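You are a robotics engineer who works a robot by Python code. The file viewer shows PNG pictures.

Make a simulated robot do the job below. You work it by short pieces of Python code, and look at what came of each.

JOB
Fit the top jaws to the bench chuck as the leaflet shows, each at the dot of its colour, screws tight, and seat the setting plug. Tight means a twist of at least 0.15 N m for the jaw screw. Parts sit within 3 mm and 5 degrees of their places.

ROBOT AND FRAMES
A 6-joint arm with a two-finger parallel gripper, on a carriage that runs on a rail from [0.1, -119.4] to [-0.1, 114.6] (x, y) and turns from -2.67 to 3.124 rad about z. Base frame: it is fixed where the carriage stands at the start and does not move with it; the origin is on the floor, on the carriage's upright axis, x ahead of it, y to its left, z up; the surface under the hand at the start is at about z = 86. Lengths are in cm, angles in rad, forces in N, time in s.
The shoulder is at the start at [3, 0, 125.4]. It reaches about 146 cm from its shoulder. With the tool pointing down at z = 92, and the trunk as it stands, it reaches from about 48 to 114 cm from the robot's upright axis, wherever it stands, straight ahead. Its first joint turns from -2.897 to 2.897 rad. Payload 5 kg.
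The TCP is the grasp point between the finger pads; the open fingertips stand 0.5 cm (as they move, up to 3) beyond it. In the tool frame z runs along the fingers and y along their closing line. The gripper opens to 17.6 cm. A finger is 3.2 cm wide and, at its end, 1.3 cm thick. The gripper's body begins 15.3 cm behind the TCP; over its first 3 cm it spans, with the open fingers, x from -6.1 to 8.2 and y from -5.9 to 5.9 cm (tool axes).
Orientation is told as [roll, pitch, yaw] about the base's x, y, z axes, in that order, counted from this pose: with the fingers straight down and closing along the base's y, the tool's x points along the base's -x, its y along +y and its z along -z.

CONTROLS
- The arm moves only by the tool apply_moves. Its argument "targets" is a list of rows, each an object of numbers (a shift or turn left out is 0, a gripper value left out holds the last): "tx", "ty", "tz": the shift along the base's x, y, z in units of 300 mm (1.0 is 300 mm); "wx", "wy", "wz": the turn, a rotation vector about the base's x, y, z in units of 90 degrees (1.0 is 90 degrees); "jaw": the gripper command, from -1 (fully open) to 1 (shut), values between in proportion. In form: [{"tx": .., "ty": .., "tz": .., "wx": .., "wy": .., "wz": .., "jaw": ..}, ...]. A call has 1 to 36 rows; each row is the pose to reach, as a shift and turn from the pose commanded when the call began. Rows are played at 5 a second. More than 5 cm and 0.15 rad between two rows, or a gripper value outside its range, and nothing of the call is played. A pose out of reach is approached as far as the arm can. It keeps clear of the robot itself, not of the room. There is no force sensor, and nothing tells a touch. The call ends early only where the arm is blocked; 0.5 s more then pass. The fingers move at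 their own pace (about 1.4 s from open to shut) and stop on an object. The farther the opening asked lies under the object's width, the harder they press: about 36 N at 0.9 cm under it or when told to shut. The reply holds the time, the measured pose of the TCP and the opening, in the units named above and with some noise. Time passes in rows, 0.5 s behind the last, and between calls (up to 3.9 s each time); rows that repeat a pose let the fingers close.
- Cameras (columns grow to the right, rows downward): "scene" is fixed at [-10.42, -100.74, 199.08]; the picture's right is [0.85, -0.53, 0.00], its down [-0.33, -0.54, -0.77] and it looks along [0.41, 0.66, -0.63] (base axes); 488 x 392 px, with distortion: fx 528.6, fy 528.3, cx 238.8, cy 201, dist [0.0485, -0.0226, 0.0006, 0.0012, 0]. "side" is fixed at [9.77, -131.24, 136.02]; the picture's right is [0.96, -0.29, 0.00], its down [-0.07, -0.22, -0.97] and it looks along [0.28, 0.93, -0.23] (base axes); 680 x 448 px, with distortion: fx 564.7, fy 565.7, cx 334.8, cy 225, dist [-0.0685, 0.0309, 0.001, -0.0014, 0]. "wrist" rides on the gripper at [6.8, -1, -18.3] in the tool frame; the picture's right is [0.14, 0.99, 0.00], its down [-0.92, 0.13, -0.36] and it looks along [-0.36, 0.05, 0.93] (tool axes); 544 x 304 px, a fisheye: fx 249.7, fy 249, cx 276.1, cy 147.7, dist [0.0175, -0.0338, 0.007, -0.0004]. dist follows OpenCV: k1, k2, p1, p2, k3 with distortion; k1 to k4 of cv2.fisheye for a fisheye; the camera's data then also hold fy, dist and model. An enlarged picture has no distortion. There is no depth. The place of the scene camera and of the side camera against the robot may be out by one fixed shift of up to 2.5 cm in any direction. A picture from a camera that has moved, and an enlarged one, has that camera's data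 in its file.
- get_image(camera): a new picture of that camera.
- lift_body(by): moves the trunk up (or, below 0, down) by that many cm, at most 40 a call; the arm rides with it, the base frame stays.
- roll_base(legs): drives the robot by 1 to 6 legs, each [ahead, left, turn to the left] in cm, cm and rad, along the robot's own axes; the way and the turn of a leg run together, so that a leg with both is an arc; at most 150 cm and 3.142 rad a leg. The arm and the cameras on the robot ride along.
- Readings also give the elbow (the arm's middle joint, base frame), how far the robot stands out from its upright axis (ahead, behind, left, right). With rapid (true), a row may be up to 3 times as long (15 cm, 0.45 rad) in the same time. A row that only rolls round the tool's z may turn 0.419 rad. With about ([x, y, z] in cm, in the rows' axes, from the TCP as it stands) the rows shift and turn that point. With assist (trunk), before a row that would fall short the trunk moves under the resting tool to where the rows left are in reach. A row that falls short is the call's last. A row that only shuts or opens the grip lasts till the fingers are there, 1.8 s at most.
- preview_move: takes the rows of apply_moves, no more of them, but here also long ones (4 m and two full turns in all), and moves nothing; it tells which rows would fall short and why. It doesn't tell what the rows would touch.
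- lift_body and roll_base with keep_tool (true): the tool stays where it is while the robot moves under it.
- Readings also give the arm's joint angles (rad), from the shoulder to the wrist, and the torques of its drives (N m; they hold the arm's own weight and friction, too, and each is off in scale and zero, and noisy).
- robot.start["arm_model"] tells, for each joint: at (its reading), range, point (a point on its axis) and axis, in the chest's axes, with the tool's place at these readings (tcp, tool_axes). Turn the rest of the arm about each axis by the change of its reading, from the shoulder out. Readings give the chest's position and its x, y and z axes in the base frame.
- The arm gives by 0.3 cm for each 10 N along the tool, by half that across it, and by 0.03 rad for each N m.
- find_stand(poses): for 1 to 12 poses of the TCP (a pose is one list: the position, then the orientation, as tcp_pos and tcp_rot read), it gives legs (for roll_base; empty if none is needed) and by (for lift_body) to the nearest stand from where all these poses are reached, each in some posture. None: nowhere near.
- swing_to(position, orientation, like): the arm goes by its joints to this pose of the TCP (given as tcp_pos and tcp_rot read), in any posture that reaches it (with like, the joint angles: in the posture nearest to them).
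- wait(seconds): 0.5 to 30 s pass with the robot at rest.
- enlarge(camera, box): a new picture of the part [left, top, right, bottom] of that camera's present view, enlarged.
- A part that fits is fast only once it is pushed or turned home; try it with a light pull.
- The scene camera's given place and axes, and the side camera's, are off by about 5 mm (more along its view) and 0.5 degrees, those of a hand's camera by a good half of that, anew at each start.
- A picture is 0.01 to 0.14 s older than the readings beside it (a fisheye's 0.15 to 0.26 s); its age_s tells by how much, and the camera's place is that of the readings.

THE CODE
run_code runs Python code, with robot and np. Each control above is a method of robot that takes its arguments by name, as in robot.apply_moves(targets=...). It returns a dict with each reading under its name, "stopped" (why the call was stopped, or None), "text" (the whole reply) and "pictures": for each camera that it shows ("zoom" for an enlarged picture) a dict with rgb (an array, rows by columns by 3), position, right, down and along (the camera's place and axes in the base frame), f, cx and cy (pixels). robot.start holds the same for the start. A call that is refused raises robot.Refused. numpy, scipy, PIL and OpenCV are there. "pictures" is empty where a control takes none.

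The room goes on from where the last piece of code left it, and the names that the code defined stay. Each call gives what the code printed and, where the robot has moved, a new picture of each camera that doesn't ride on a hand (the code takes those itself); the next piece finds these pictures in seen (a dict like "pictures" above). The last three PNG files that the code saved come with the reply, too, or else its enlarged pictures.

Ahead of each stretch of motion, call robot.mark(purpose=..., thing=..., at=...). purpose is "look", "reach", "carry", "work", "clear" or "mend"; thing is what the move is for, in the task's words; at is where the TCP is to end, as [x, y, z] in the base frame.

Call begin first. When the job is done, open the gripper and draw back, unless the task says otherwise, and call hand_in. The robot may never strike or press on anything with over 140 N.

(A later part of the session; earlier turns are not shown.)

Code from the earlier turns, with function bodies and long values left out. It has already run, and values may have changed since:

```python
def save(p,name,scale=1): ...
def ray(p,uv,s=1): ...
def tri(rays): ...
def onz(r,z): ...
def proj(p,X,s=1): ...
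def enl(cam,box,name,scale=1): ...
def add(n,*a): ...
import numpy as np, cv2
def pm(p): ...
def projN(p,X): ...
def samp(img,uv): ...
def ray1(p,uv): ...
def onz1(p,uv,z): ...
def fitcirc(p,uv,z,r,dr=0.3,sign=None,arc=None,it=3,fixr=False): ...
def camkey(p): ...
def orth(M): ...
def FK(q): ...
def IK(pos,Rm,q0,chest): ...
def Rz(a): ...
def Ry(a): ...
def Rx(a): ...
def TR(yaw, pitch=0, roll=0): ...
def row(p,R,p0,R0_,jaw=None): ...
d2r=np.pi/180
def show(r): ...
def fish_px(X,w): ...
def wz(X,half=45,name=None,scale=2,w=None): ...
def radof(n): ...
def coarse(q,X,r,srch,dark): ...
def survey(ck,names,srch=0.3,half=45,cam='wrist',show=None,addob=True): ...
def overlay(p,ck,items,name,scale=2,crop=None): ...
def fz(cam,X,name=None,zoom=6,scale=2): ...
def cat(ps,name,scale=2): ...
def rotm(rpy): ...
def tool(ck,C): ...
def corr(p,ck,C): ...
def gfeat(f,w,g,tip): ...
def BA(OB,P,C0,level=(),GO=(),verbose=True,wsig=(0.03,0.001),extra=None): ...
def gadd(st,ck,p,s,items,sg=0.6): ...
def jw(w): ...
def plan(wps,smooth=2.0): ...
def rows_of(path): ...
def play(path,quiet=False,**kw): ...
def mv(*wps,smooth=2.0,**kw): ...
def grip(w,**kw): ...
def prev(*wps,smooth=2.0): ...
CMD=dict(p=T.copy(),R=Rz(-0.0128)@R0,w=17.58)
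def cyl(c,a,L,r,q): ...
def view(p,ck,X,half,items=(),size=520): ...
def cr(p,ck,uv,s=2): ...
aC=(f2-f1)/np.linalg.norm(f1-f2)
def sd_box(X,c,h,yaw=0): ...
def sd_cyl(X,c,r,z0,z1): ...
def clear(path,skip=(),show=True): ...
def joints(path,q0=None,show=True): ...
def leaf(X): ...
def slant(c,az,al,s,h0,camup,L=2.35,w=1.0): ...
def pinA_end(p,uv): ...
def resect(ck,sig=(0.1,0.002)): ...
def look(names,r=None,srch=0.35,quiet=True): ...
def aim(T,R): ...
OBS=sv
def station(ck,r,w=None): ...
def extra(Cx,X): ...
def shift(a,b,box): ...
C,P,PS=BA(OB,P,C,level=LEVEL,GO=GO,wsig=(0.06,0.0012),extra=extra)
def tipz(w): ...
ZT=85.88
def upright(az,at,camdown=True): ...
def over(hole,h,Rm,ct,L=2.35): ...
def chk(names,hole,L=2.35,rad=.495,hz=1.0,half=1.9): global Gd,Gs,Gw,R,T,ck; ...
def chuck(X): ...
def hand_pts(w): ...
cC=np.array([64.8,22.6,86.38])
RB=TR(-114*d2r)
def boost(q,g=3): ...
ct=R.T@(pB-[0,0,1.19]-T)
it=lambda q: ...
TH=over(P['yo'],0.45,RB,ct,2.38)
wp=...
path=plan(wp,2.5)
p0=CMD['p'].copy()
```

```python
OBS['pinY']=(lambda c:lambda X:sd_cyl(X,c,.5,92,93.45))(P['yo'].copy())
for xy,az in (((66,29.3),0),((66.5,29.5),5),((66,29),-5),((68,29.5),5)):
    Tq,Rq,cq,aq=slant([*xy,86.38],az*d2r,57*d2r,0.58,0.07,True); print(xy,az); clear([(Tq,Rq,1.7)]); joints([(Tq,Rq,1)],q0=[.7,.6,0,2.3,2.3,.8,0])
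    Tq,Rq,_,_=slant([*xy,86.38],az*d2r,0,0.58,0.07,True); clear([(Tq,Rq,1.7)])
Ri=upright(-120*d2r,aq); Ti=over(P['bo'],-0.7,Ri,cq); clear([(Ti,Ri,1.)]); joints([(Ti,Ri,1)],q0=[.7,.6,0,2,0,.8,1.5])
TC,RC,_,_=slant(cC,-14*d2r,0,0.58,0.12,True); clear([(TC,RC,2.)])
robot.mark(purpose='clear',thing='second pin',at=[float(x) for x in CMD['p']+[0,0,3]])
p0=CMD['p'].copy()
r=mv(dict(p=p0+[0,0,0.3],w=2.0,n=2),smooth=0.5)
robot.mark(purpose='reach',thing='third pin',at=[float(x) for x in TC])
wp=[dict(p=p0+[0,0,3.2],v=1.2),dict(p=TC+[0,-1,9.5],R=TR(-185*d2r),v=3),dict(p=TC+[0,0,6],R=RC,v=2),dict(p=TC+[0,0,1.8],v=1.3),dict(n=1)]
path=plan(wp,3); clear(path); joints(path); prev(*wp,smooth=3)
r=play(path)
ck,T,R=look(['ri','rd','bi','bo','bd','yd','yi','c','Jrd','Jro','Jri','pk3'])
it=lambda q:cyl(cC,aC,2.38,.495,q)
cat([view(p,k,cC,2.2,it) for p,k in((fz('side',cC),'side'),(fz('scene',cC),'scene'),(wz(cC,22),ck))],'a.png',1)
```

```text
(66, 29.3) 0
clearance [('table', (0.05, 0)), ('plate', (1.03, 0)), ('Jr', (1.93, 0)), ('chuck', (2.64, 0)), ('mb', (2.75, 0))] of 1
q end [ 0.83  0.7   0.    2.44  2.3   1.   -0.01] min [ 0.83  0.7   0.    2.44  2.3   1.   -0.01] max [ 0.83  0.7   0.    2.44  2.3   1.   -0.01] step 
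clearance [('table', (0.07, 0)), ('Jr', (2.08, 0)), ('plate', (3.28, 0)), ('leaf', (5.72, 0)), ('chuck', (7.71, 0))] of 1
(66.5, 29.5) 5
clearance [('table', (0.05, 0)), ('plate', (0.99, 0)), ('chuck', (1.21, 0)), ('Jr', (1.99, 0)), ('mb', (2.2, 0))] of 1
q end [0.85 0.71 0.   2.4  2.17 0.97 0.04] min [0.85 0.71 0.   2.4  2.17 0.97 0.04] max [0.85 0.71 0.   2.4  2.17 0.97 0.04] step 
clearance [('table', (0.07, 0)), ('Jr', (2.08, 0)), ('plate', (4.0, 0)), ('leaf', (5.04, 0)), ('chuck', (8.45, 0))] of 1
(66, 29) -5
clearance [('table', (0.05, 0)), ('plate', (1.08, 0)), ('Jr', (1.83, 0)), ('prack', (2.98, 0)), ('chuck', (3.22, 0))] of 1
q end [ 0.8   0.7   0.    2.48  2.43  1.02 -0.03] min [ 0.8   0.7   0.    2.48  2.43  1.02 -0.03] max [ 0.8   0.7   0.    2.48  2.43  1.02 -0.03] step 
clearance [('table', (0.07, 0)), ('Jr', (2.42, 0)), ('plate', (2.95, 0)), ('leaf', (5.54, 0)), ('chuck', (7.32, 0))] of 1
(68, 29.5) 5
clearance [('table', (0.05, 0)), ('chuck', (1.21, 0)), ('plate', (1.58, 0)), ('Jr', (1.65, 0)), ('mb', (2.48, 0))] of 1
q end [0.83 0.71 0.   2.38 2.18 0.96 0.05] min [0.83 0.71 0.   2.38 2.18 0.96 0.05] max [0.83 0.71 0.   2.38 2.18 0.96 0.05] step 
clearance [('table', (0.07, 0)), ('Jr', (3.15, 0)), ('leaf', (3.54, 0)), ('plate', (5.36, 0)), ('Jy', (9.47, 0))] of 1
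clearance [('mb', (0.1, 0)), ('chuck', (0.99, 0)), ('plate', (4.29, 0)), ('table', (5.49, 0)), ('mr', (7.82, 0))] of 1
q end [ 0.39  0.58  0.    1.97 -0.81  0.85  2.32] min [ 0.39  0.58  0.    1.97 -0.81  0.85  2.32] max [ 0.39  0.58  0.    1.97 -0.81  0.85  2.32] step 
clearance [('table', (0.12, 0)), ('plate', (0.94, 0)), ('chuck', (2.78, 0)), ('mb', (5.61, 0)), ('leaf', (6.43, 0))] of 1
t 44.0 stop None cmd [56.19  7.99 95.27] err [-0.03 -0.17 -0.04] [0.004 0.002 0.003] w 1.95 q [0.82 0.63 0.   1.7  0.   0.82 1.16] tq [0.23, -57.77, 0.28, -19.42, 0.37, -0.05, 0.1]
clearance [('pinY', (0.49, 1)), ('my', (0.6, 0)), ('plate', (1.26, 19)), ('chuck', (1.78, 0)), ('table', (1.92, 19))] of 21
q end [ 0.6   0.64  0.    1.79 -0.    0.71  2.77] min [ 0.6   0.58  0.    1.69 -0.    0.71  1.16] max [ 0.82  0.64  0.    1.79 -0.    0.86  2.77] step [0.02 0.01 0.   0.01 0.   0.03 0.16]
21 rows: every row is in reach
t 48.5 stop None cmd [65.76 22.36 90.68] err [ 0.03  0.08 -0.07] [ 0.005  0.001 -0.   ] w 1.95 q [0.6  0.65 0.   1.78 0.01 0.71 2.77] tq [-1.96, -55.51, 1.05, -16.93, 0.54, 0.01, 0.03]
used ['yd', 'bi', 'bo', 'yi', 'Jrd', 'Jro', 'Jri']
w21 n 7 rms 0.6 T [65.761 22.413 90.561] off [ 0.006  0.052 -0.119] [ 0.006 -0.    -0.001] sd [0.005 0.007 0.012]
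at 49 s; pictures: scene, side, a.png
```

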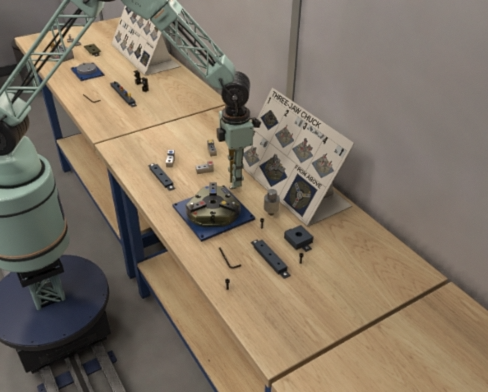

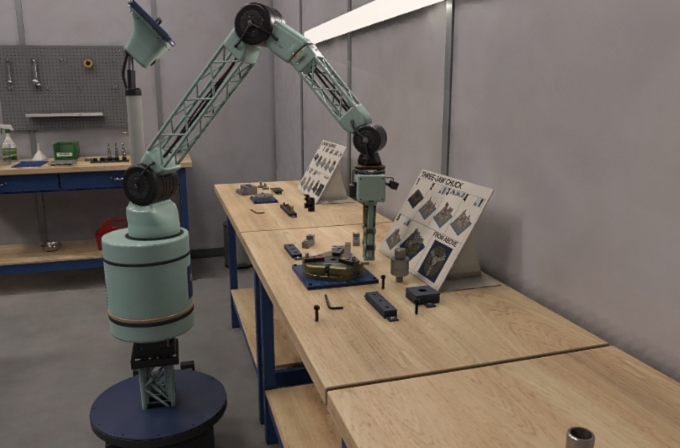

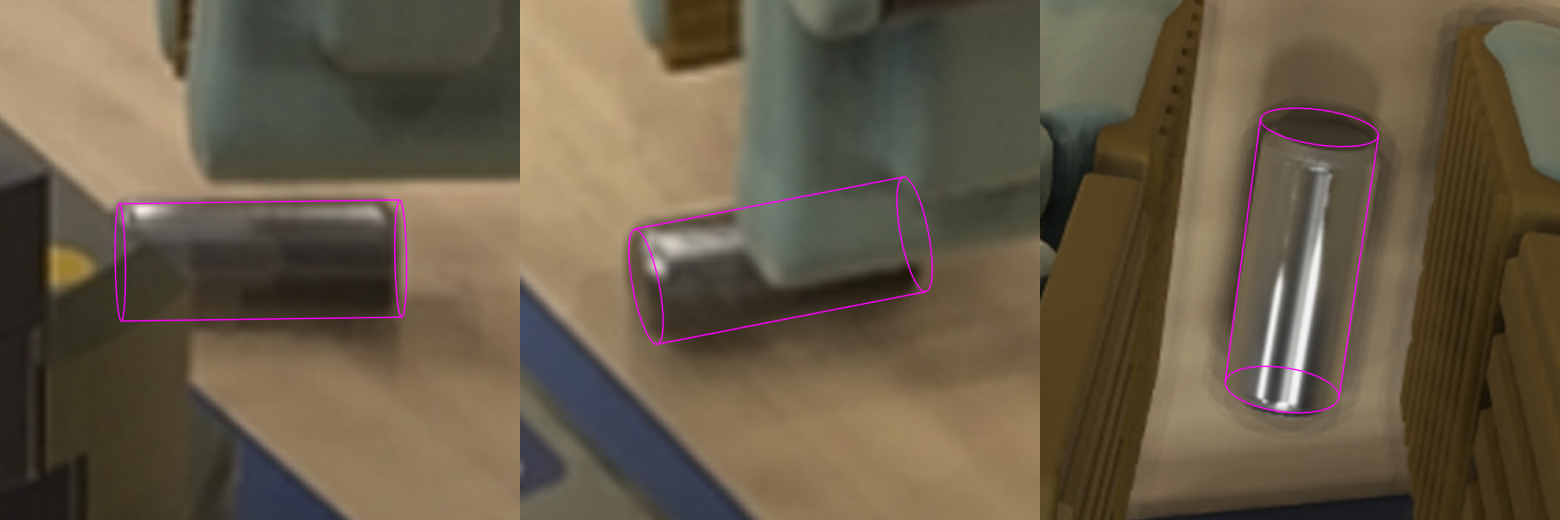

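```python
cC=np.array([64.76,22.61,86.38])
TC,RC,cq,aq=slant(cC,-14*d2r,0,0.58,0.15,True)
a=aim(TC,RC)
r=mv(dict(p=a['p'],R=a['R'],v=0.5),smooth=2)
r=grip(0.5)
cC2=np.array([66.0,29.3,86.38]); TC2,RC2,_,_=slant(cC2,0,0,0.58,0.15,True); a2=aim(TC2,RC2)
robot.mark(purpose='carry',thing='third pin',at=[float(x) for x in TC2])
wp=[dict(p=a['p']+[0.2,0.3,1.6],v=0.9),dict(p=a2['p']+[0,-0.3,1.5],R=a2['R'],v=1.8),dict(p=a2['p']+[0,0,0.5],v=0.7),dict(p=a2['p'],v=0.3)]
path=plan(wp,2); clear(path); r=play(path)
r=grip(1.9)
ck,T,R=look(['ri','rd','bi','bo','bd','yd','yi','c','Jrd','Jro','Jri','pk3'])
it=lambda q:cyl(cC2,[1,0,0],2.38,.495,q)
cat([view(p,k,cC2,2.2,it) for p,k in((fz('side',cC2),'side'),(fz('scene',cC2),'scene'),(wz(cC2,22),ck))],'a.png',1)
```

```text
t 50.0 stop None cmd [65.71 22.32 89.03] err [-0.13  0.02 -0.07] [ 0.    -0.002 -0.001] w 1.95 q [ 0.6   0.66  0.    1.8  -0.01  0.67  2.78] tq [-3.54, -57.45, 1.75, -17.72, 0.65, 0.1, -0.12]
t 50.8 stop None cmd [65.71 22.32 89.03] err [-0.14  0.03 -0.07] [ 0.    -0.002 -0.001] w 1.02 q [ 0.6   0.66  0.    1.8  -0.01  0.67  2.78] tq [-2.81, -57.01, 0.54, -15.93, 0.59, -0.05, -0.03]
clearance [('table', (0.26, 10)), ('plate', (1.17, 0)), ('Jr', (2.67, 10)), ('chuck', (3.33, 0)), ('mb', (5.6, 0))] of 11
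t 53.3 stop None cmd [66.98 29.25 89.03] err [-0.07  0.   -0.08] [ 0.003 -0.    -0.004] w 0.98 q [ 0.51  0.63  0.    1.86 -0.    0.64  2.62] tq [-2.29, -55.65, 1.18, -15.68, 0.53, 0.26, 0.08]
t 54.1 stop None cmd [66.98 29.25 89.03] err [-0.07  0.   -0.06] [ 0.003 -0.    -0.004] w 1.88 q [ 0.51  0.63  0.    1.87 -0.    0.64  2.62] tq [-0.35, -55.0, 2.63, -16.06, 0.3, -0.04, 0.25]
used ['yd', 'yi', 'Jrd', 'Jri']
w22 n 4 rms 0.9 T [66.798 29.367 88.944] off [-0.182  0.119 -0.085] [ 0.003 -0.001 -0.003] sd [0.015 0.017 0.03 ]
at 54 s; pictures: scene, side, a.png
```

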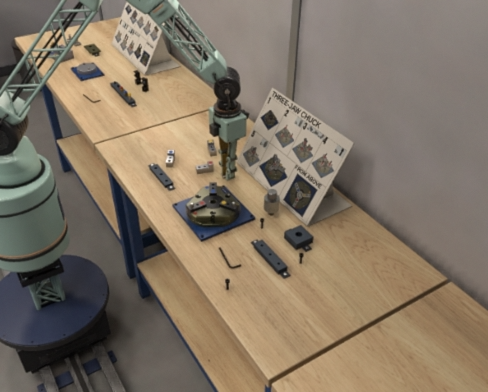

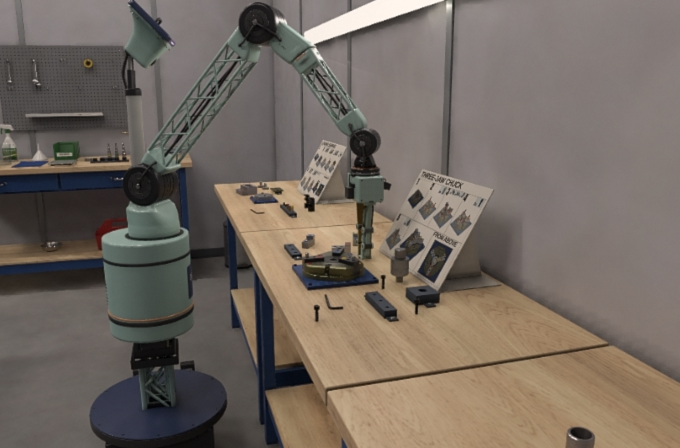

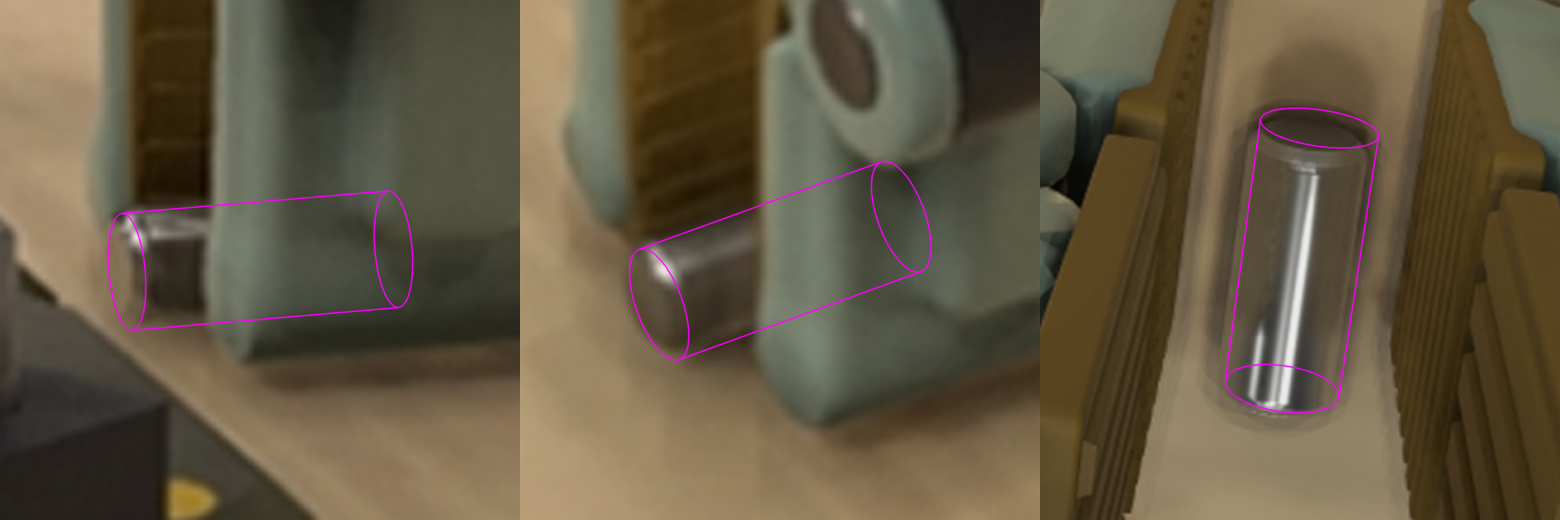

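```python
TC3,RC3,cq,aq=slant(cC2,0,57*d2r,0.58,0.07,True)
robot.mark(purpose='reach',thing='third pin',at=[float(x) for x in TC3])
wp=[dict(p=CMD['p']+[0,0,1.8],v=0.9)]
for al,h in((10,2.5),(20,2.7),(30,2.7),(40,2.6),(50,2.3),(57,1.9)):
    Tq,Rq,_,_=slant(cC2,0,al*d2r,0.58,h,True); wp.append(dict(p=Tq,R=Rq,om=0.075))
wp+=[dict(p=TC3+[0,0,1.3],v=0.4),dict(n=1)]
path=plan(wp,2.5); clear(path); joints(path); prev(*wp,smooth=2.5); r=play(path)
ck,T,R=look(['ri','rd','bi','bo','bd','yd','yi','c','Jrd','Jro','Jri','Jyd','Jyo','Jyi','Jbd'])
w=robot.get_image(camera='wrist')['pictures']['wrist']; save(w,'b.png',2)
cat([view(p,k,cC2,2.2,it) for p,k in((fz('side',cC2),'side'),(fz('scene',cC2),'scene'),(wz(cC2,22),ck))],'a.png',1)
```

```text
clearance [('table', (0.45, 0)), ('plate', (2.01, 19)), ('Jr', (2.1, 20)), ('chuck', (2.74, 20)), ('mb', (2.88, 19))] of 21
q end [0.83 0.68 0.   2.44 2.29 0.98 0.02] min [ 0.51  0.51  0.    1.86 -0.01  0.29  0.02] max [0.83 0.68 0.   2.44 2.29 0.98 2.62] step [0.03 0.03 0.   0.05 0.38 0.11 0.39]
21 rows: every row is in reach
t 58.7 stop None cmd [63.85 29.3  90.14] err [ 0.13  0.06 -0.17] [ 0.001 -0.    -0.001] w 1.88 q [0.83 0.68 0.   2.44 2.29 0.98 0.02] tq [-2.93, -47.18, 3.02, -6.8, 0.27, 2.83, 0.1]
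used ['bd', 'yd', 'yi', 'bi', 'bo', 'Jrd', 'Jro', 'Jri', 'Jyd', 'Jyo', 'Jyi', 'Jbd']
w23 n 12 rms 0.55 T [63.683 29.342 90.062] off [-0.168  0.042 -0.082] [-0.001 -0.    -0.002] sd [0.002 0.003 0.004]
at 59 s; pictures: scene, side, b.png, a.png
```

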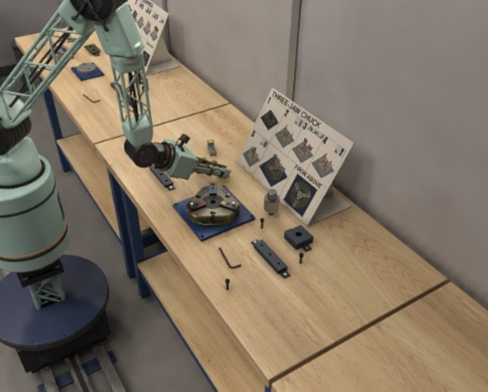

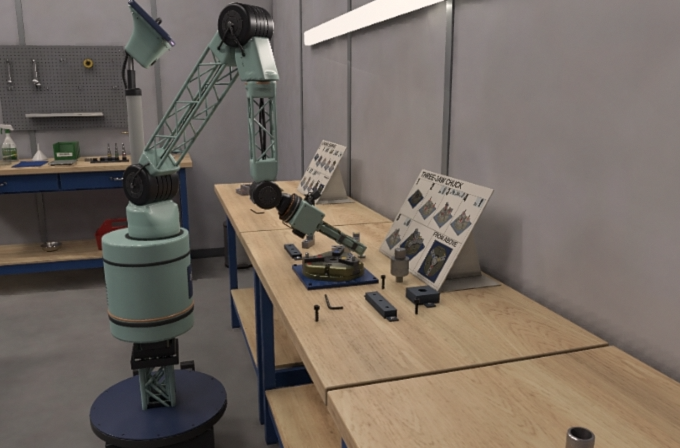

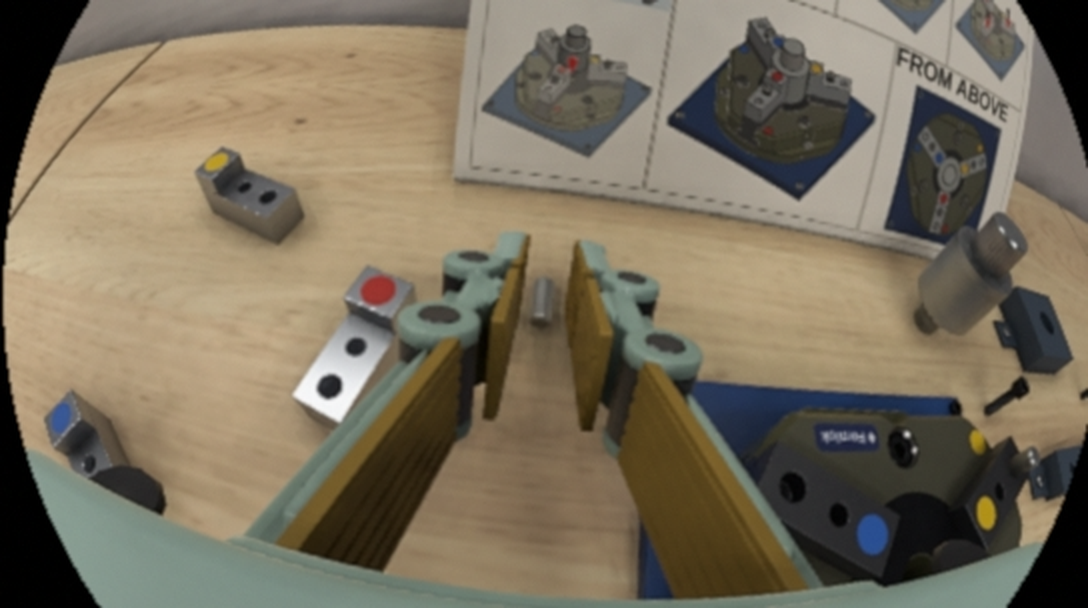

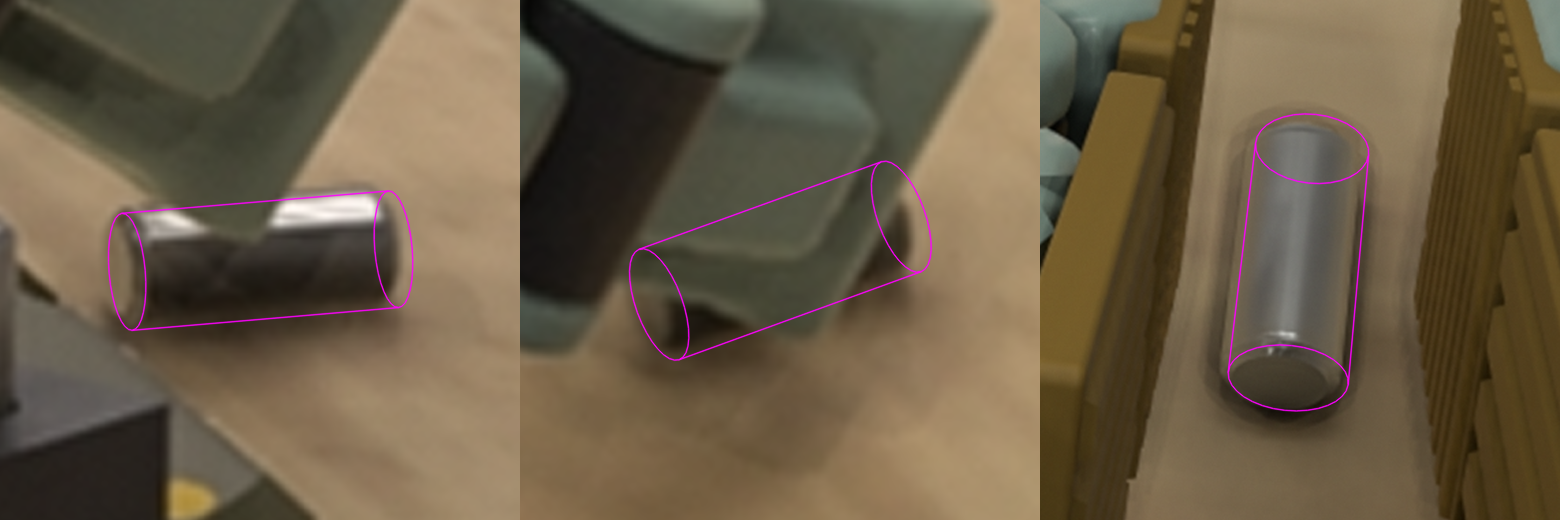

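```python
def pads(T,R,w):
    t=tipz(w); return [[T+R@np.array([x,sy*w/2,z]) for x,z in((-1.58,t-4),(-1.58,t),(1.58,t),(1.58,t-4))] for sy in(1,-1)]
cC2=np.array([65.96,29.35,86.39])
it=lambda q:cyl(cC2,[1,0,0],2.38,.495,q)+pads(T,R,1.88+.12)
cat([view(p,k,cC2+[0,0,1.5],3.2,it) for p,k in((fz('side',cC2),'side'),(fz('scene',cC2),'scene'),(wz(cC2+[0,0,1.5],30),ck))],'b.png',1)
TC3,RC3,cq,aq=slant(cC2,0,57*d2r,0.58,0.08,True); a=aim(TC3,RC3)
r=mv(dict(p=a['p']+[0,0,0.6],R=a['R'],v=0.45),dict(p=a['p'],v=0.3),smooth=1.5)
r=grip(0.4)
ck,T,R=look(['bi','bo','bd','yd','yi','Jrd','Jro','Jri','Jyd','Jyo','Jyi','Jbd'])
it=lambda q:cyl(cC2,[1,0,0],2.38,.495,q)+pads(T,R,1.0)
cat([view(p,k,cC2,2.2,it) for p,k in((fz('side',cC2),'side'),(fz('scene',cC2),'scene'),(wz(cC2,22),ck))],'a.png',1)
```

```text
t 59.9 stop None cmd [63.98 29.31 88.94] err [-0.03 -0.07  0.03] [-0.    -0.001 -0.005] w 1.88 q [0.83 0.7  0.   2.44 2.3  1.   0.  ] tq [-1.57, -49.11, 0.95, -7.14, 0.4, 3.08, 0.14]
t 60.7 stop None cmd [63.98 29.31 88.94] err [-0.02 -0.07  0.02] [-0.    -0.001 -0.005] w 0.98 q [0.83 0.7  0.   2.44 2.3  1.   0.  ] tq [-2.61, -50.16, 1.5, -7.98, 0.31, 2.72, 0.1]
used ['bi', 'bo', 'bd', 'yd', 'yi', 'Jrd', 'Jro', 'Jri', 'Jyd', 'Jyo', 'Jyi', 'Jbd']
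w24 n 12 rms 0.69 T [63.755 29.354 88.908] off [-0.223  0.046 -0.028] [ 0.001 -0.001 -0.001] sd [0.002 0.002 0.004]
at 61 s; pictures: scene, side, b.png, a.png
```

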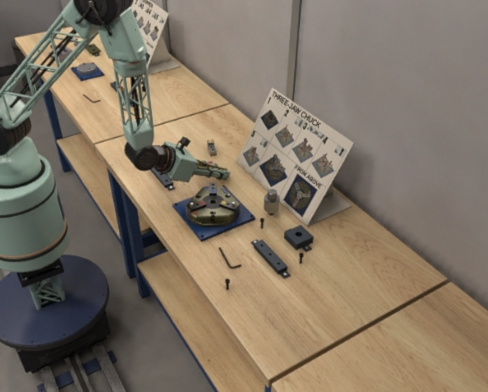

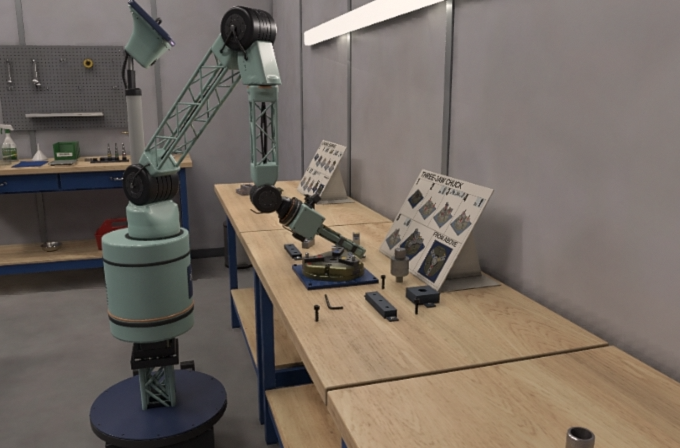

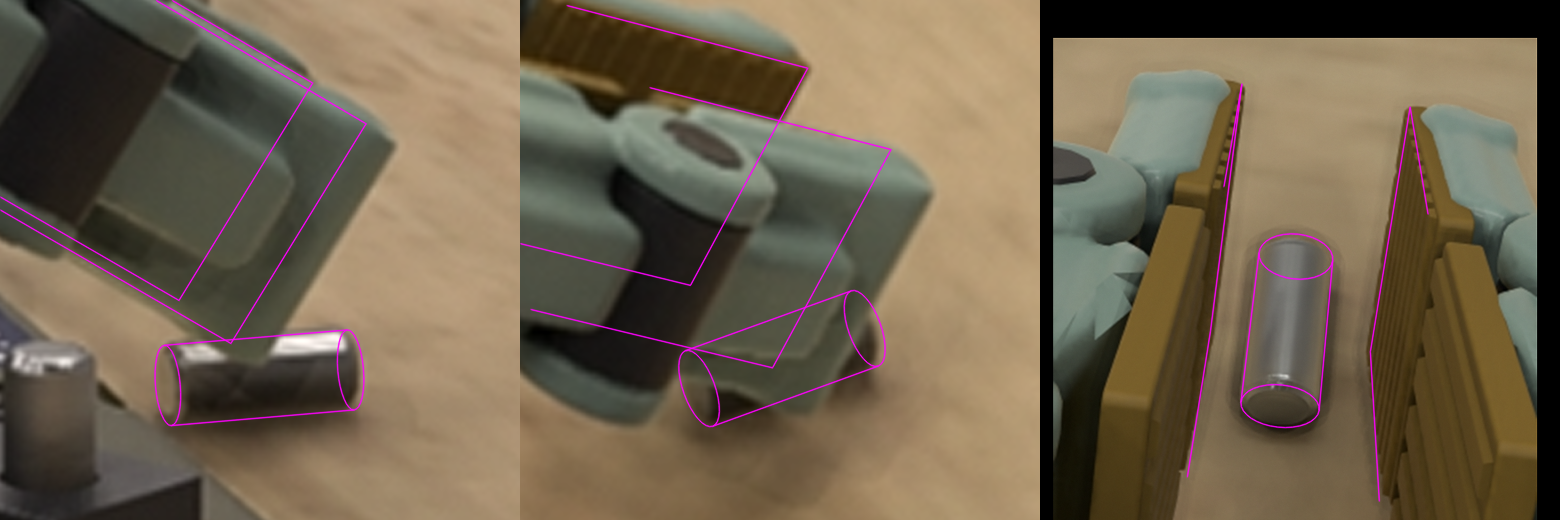

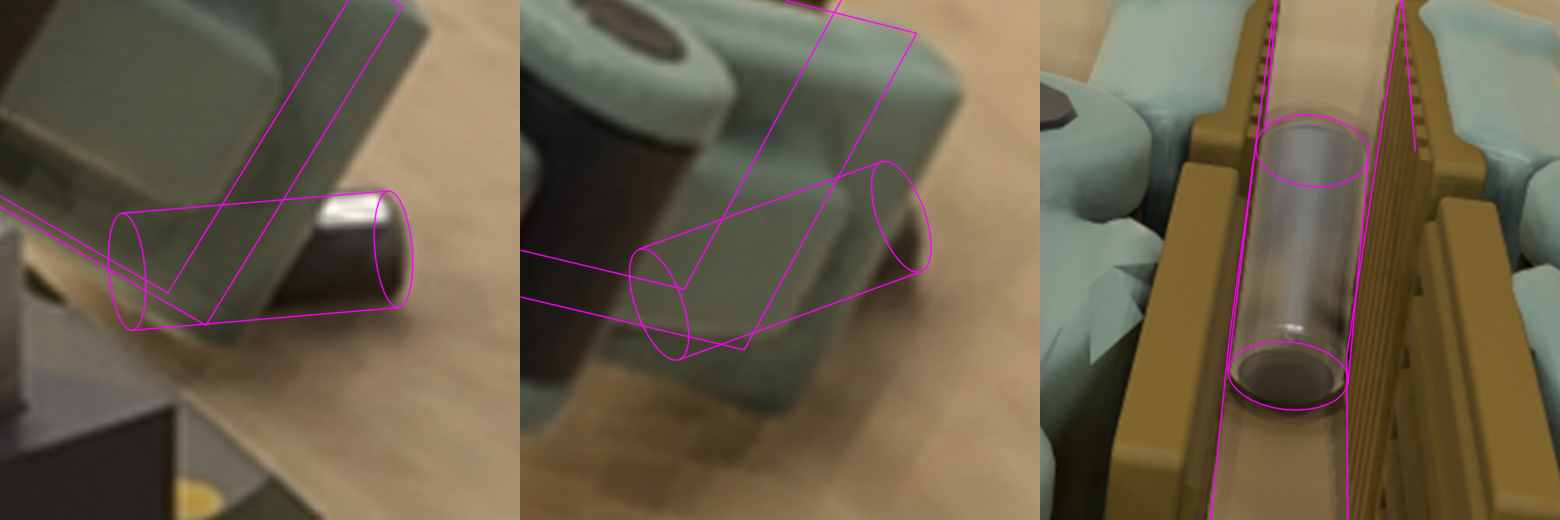

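```python
ct=R.T@(cC2-T)+R.T@np.array([-0.03,0,0.02]); ct[1]=0; at=R.T@np.array([1.,0,0]); at[1]=0; at/=np.linalg.norm(at); print(ct,at)
RI=upright(-120*d2r,at); TH=over(P['bo'],0.6,RI,ct,2.38)
robot.mark(purpose='carry',thing='third pin',at=[float(x) for x in over(P['bo'],-0.7,RI,ct)])
p0=CMD['p'].copy()
wp=[dict(p=p0+[0,0,1.5],v=0.8),dict(p=p0+[0,0,5],R=TR(0,48*d2r,np.pi),v=2),dict(p=p0+[-1,-1,9.5],R=TR(5*d2r,15*d2r,np.pi),om=0.08),dict(p=p0+[-3,-3,10.5],R=TR(-160*d2r,8*d2r),om=0.1),dict(p=TH+[0,0,1.8],R=RI,om=0.11),dict(p=TH+[0,0,0.08],v=0.55,n=2),dict(n=1)]
path=plan(wp,3); clear(path); joints(path); prev(*wp,smooth=3)
r=play(path)
e=chk(['ri','rd','yd','yi','pk1','pk2','pk3','rk1','rk2','rk3','bo'],'bo',L=2.38,hz=1.3)
```

```text
[-0.91   0.     3.184] [0.545 0.    0.839]
clearance [('table', (0.3, 0)), ('mb', (1.27, 30)), ('plate', (1.73, 0)), ('chuck', (2.2, 30)), ('Jr', (2.55, 0))] of 31
q end [ 0.39  0.56  0.    1.97 -0.79  0.86  2.29] min [ 0.39  0.43  0.    1.82 -0.79  0.36  0.  ] max [0.83 0.7  0.   2.44 2.3  0.99 2.32] step [0.02 0.05 0.   0.05 0.34 0.13 0.35]
31 rows: every row is in reach
t 67.3 stop None cmd [57.45 23.41 96.07] err [ 0.08 -0.03 -0.09] [ 0.004  0.001 -0.005] w 0.98 q [ 0.39  0.56  0.    1.96 -0.78  0.87  2.29] tq [-3.53, -53.38, 3.51, -15.1, -0.38, 1.36, 0.25]
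used ['pk1', 'pk2', 'pk3']
w25 n 3 rms 0.17 T [57.468 23.44  95.98 ] off [ 0.021  0.027 -0.095] [ 0.005 -0.001 -0.007] sd [0.043 0.028 0.048]
bottom - hole [0.011 0.053 0.572] axis [ 0.001  0.005 -1.   ]
at 67 s; pictures: scene, side, a.png
```

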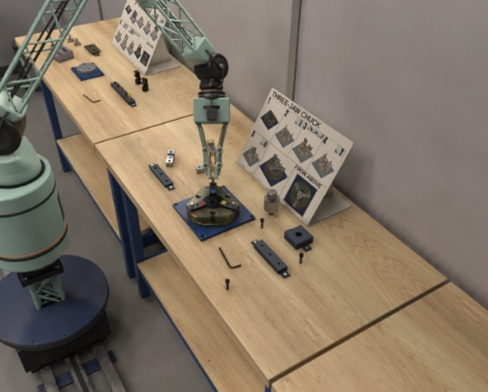

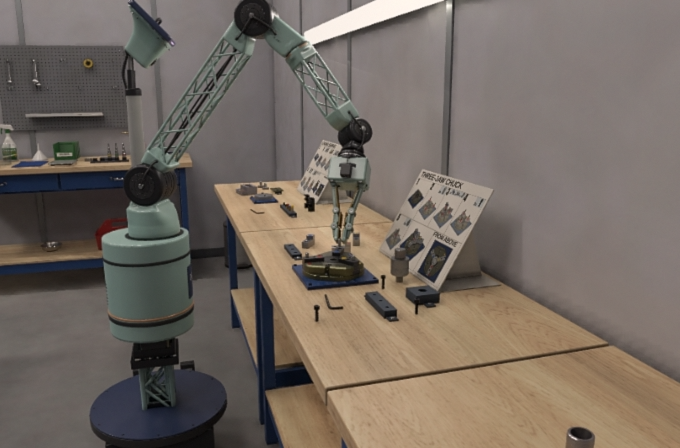

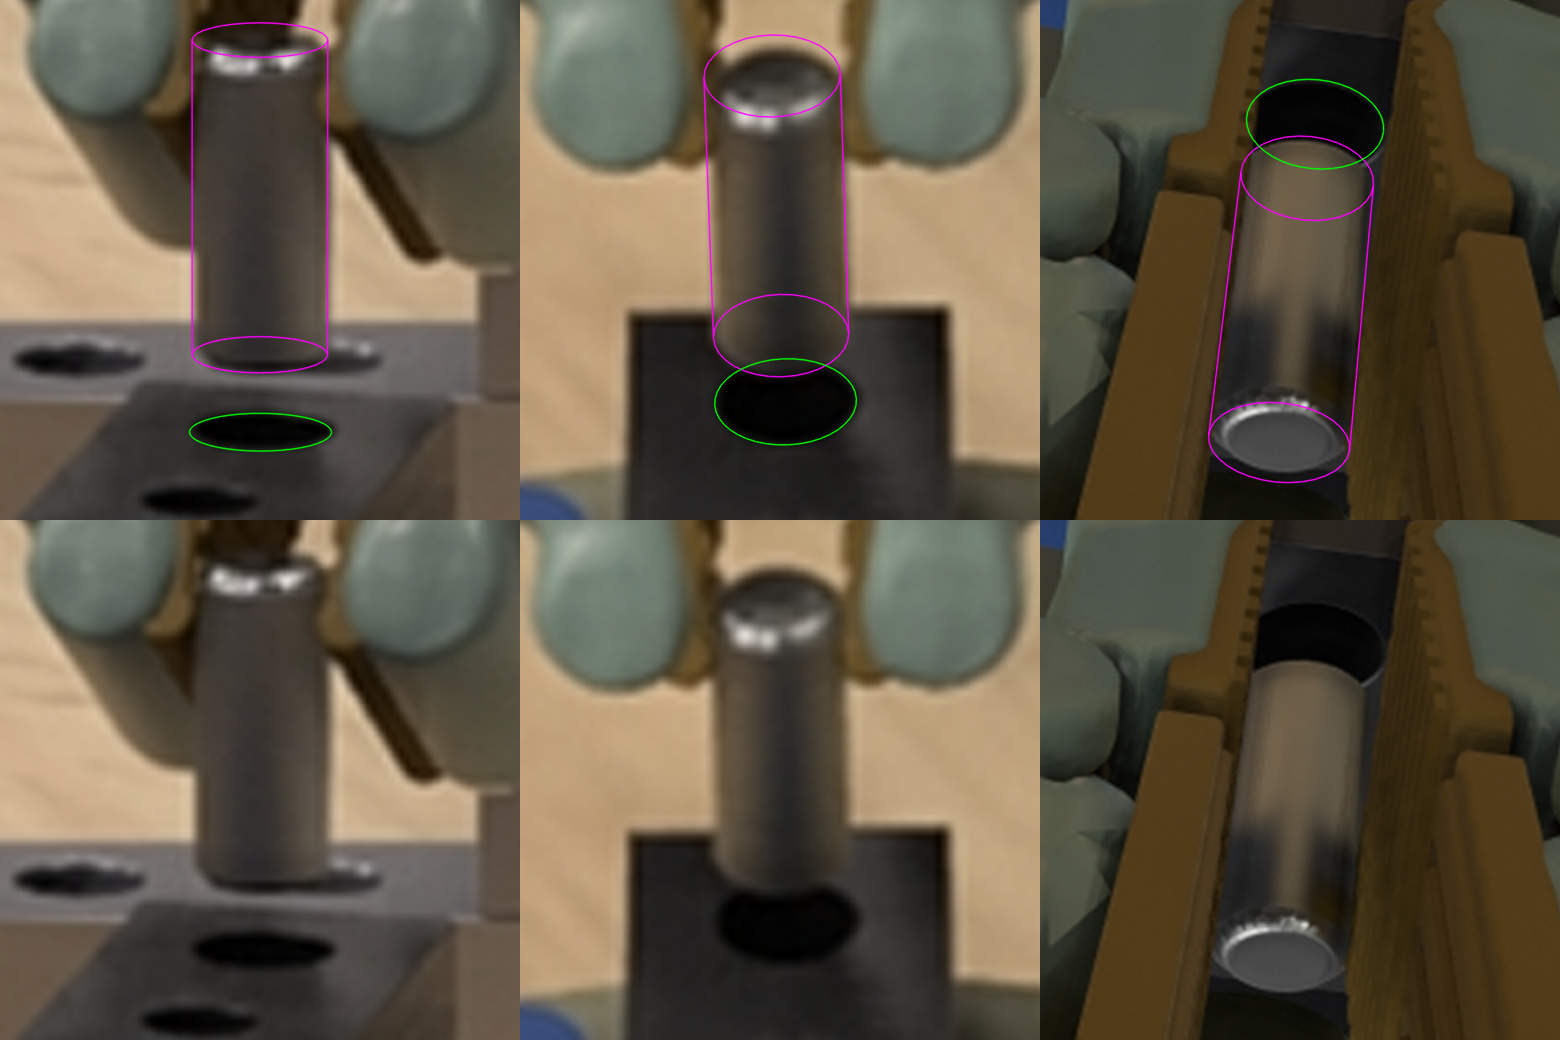

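```python
ct=ct+R.T@np.array([0,-0.02,-0.07])
p0=CMD['p'].copy()
r=mv(dict(p=p0+[0.0,-0.04,-0.35],v=0.25),dict(p=p0+[0.0,-0.04,-1.2],v=0.22),dict(n=0.6),smooth=1.5)
e=chk(['pk1','pk2','pk3','Jro','Jrd'],'bo',L=2.38,hz=0.8)
```

```text
t 68.9 stop None cmd [57.45 23.37 94.87] err [ 0.06 -0.1  -0.24] [ 0.005 -0.001 -0.007] w 0.98 q [ 0.39  0.58  0.    1.97 -0.8   0.85  2.31] tq [-2.89, -53.07, 1.89, -15.13, -0.78, 1.44, -0.1]
used ['pk1', 'pk2', 'pk3']
w26 n 3 rms 0.2 T [57.466 23.372 94.845] off [ 0.019 -0.002 -0.03 ] [ 0.006 -0.    -0.006] sd [0.042 0.026 0.046]
bottom - hole [ 0.008 -0.037 -0.632] axis [ 0.     0.006 -1.   ]
at 69 s; pictures: scene, side, a.png
```

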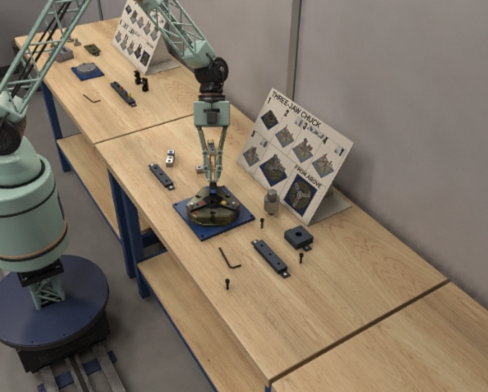

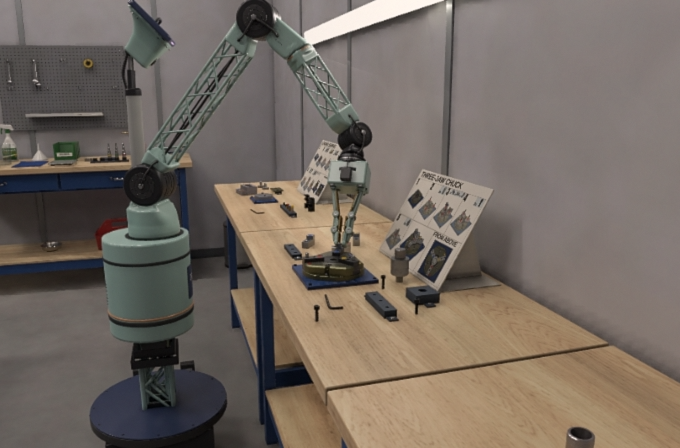

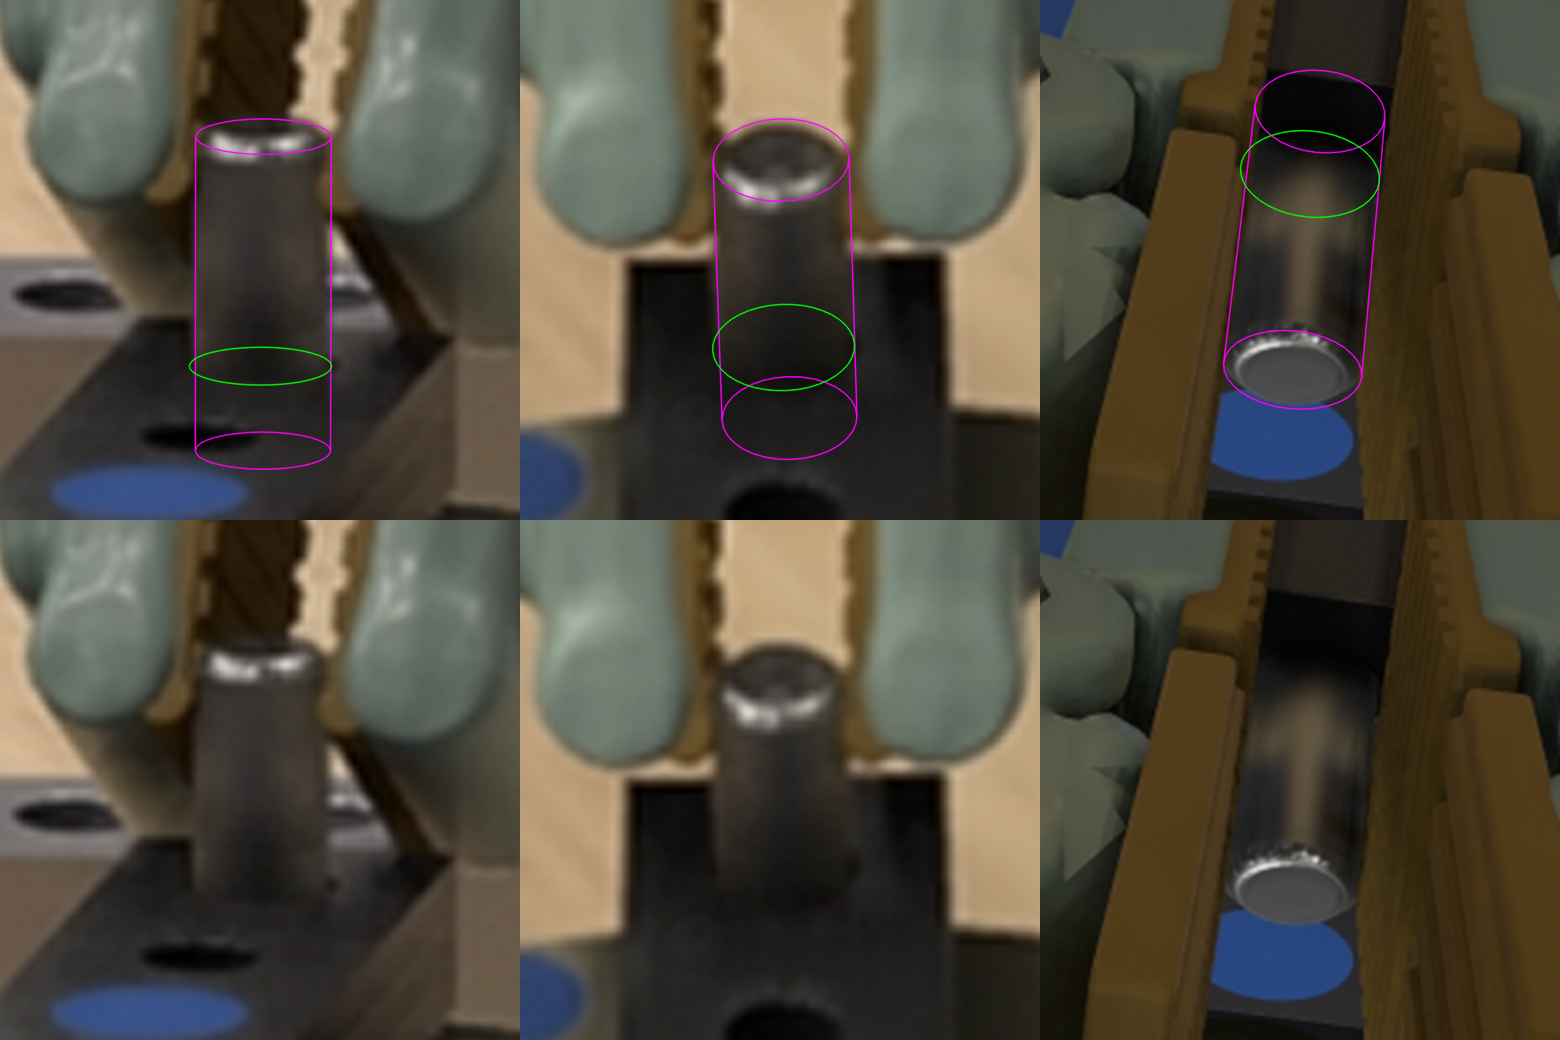

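```python
OBS['pinBl']=(lambda c:lambda X:sd_cyl(X,c,.5,92,93.45))(P['bo'].copy())
robot.mark(purpose='clear',thing='third pin',at=[float(x) for x in CMD['p']+[0,0,3]])
r=grip(2.2)
def jawframe(k):
    u=P['J'+k+'o']-P['J'+k+'d']; return np.arctan2(u[1],u[0])
def jawgrip(k,camouter):
    az=jawframe(k); yaw=az-np.pi if camouter else az
    return np.array([*P['J'+k+'i'][:2],ZT+0.55+2.88]),TR(yaw)
TJ,RJ=jawgrip('y',False)
robot.mark(purpose='reach',thing='yellow top jaw',at=[float(x) for x in TJ])
p0=CMD['p'].copy()
wp=[dict(p=p0+[0.3,0.5,3],v=1.2),dict(p=TJ+[-2,-3.5,8],R=RJ,w=3.8,v=3.3),dict(p=TJ+[0,0,6],v=2),dict(p=TJ+[0,0,3.8],v=1),dict(n=1)]
path=plan(wp,3); clear(path); joints(path); r=play(path)
ck,T,R=look(['Jyd','Jyo','Jyi','Jrd','Jro','Jri','Jbd','Jbo','Jbi','pk1','pk2','pk3'],quiet=False)
w=robot.get_image(camera='wrist')['pictures']['wrist']; save(w,'b.png',2)
Gd=fz('side',P['c']); Gs=fz('scene',P['c'])
cat([view(Gd,'side',P[k]+[0,0,.7],1.8,lambda q:cyl(P[k]+[0,0,.19],[0,0,1],2.38,.495,q)) for k in('ro','yo','bo')],'a.png',1)
```

```text
t 69.7 stop None cmd [57.45 23.37 94.87] err [ 0.04 -0.08 -0.12] [ 0.004 -0.001  0.003] w 2.18 q [ 0.39  0.58  0.    1.97 -0.8   0.84  2.31] tq [-2.11, -51.61, 1.65, -15.54, -0.44, 1.35, 0.3]
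clearance [('mb', (0.48, 0)), ('pinBl', (0.58, 0)), ('Jy', (1.19, 16)), ('chuck', (1.42, 0)), ('table', (4.35, 17))] of 18
q end [ 0.28  0.54  0.    1.94 -0.    0.66  1.6 ] min [ 0.28  0.49  0.    1.93 -0.8   0.66  1.58] max [ 0.39  0.58  0.    1.97 -0.    0.87  2.31] step [0.02 0.02 0.   0.01 0.12 0.03 0.11]
t 73.6 stop None cmd [69.76 46.41 93.11] err [-0.02 -0.01 -0.17] [ 0.004  0.003 -0.   ] w 3.73 q [0.28 0.54 0.   1.94 0.   0.66 1.6 ] tq [-2.41, -49.72, 1.35, -18.05, 0.42, 0.13, 0.03]
Jyd [ 0.184 -0.151] 0.742 0.002 
Jyo [ 0.202 -0.118] 0.534 0.002 
Jyi [ 0.205 -0.135] 0.449 0.002 
Jrd [ 0.253 -0.063] 0.737 0.001 
Jro [-0.353  0.116] 0.533 0.037 REJECTED
Jri [ 0.264 -0.069] 0.45 0.004 
Jbd [ 0.295 -0.173] 0.734 0.002 
Jbo [ 0.317 -0.148] 0.534 0.004 
Jbi [ 0.306 -0.158] 0.455 0.002 
pk1 [ 0.342 -0.152] 0.551 0.003 
pk2 [ 0.353 -0.111] 0.548 0.003 
pk3 [ 0.366 -0.072] 0.546 0.003 

w27 n 11 rms 0.68 T [69.641 46.415 93.022] off [-0.118  0.001 -0.088] [0.003 0.002 0.   ] sd [0.004 0.005 0.013]
at 74 s; pictures: scene, side, b.png, a.png
```

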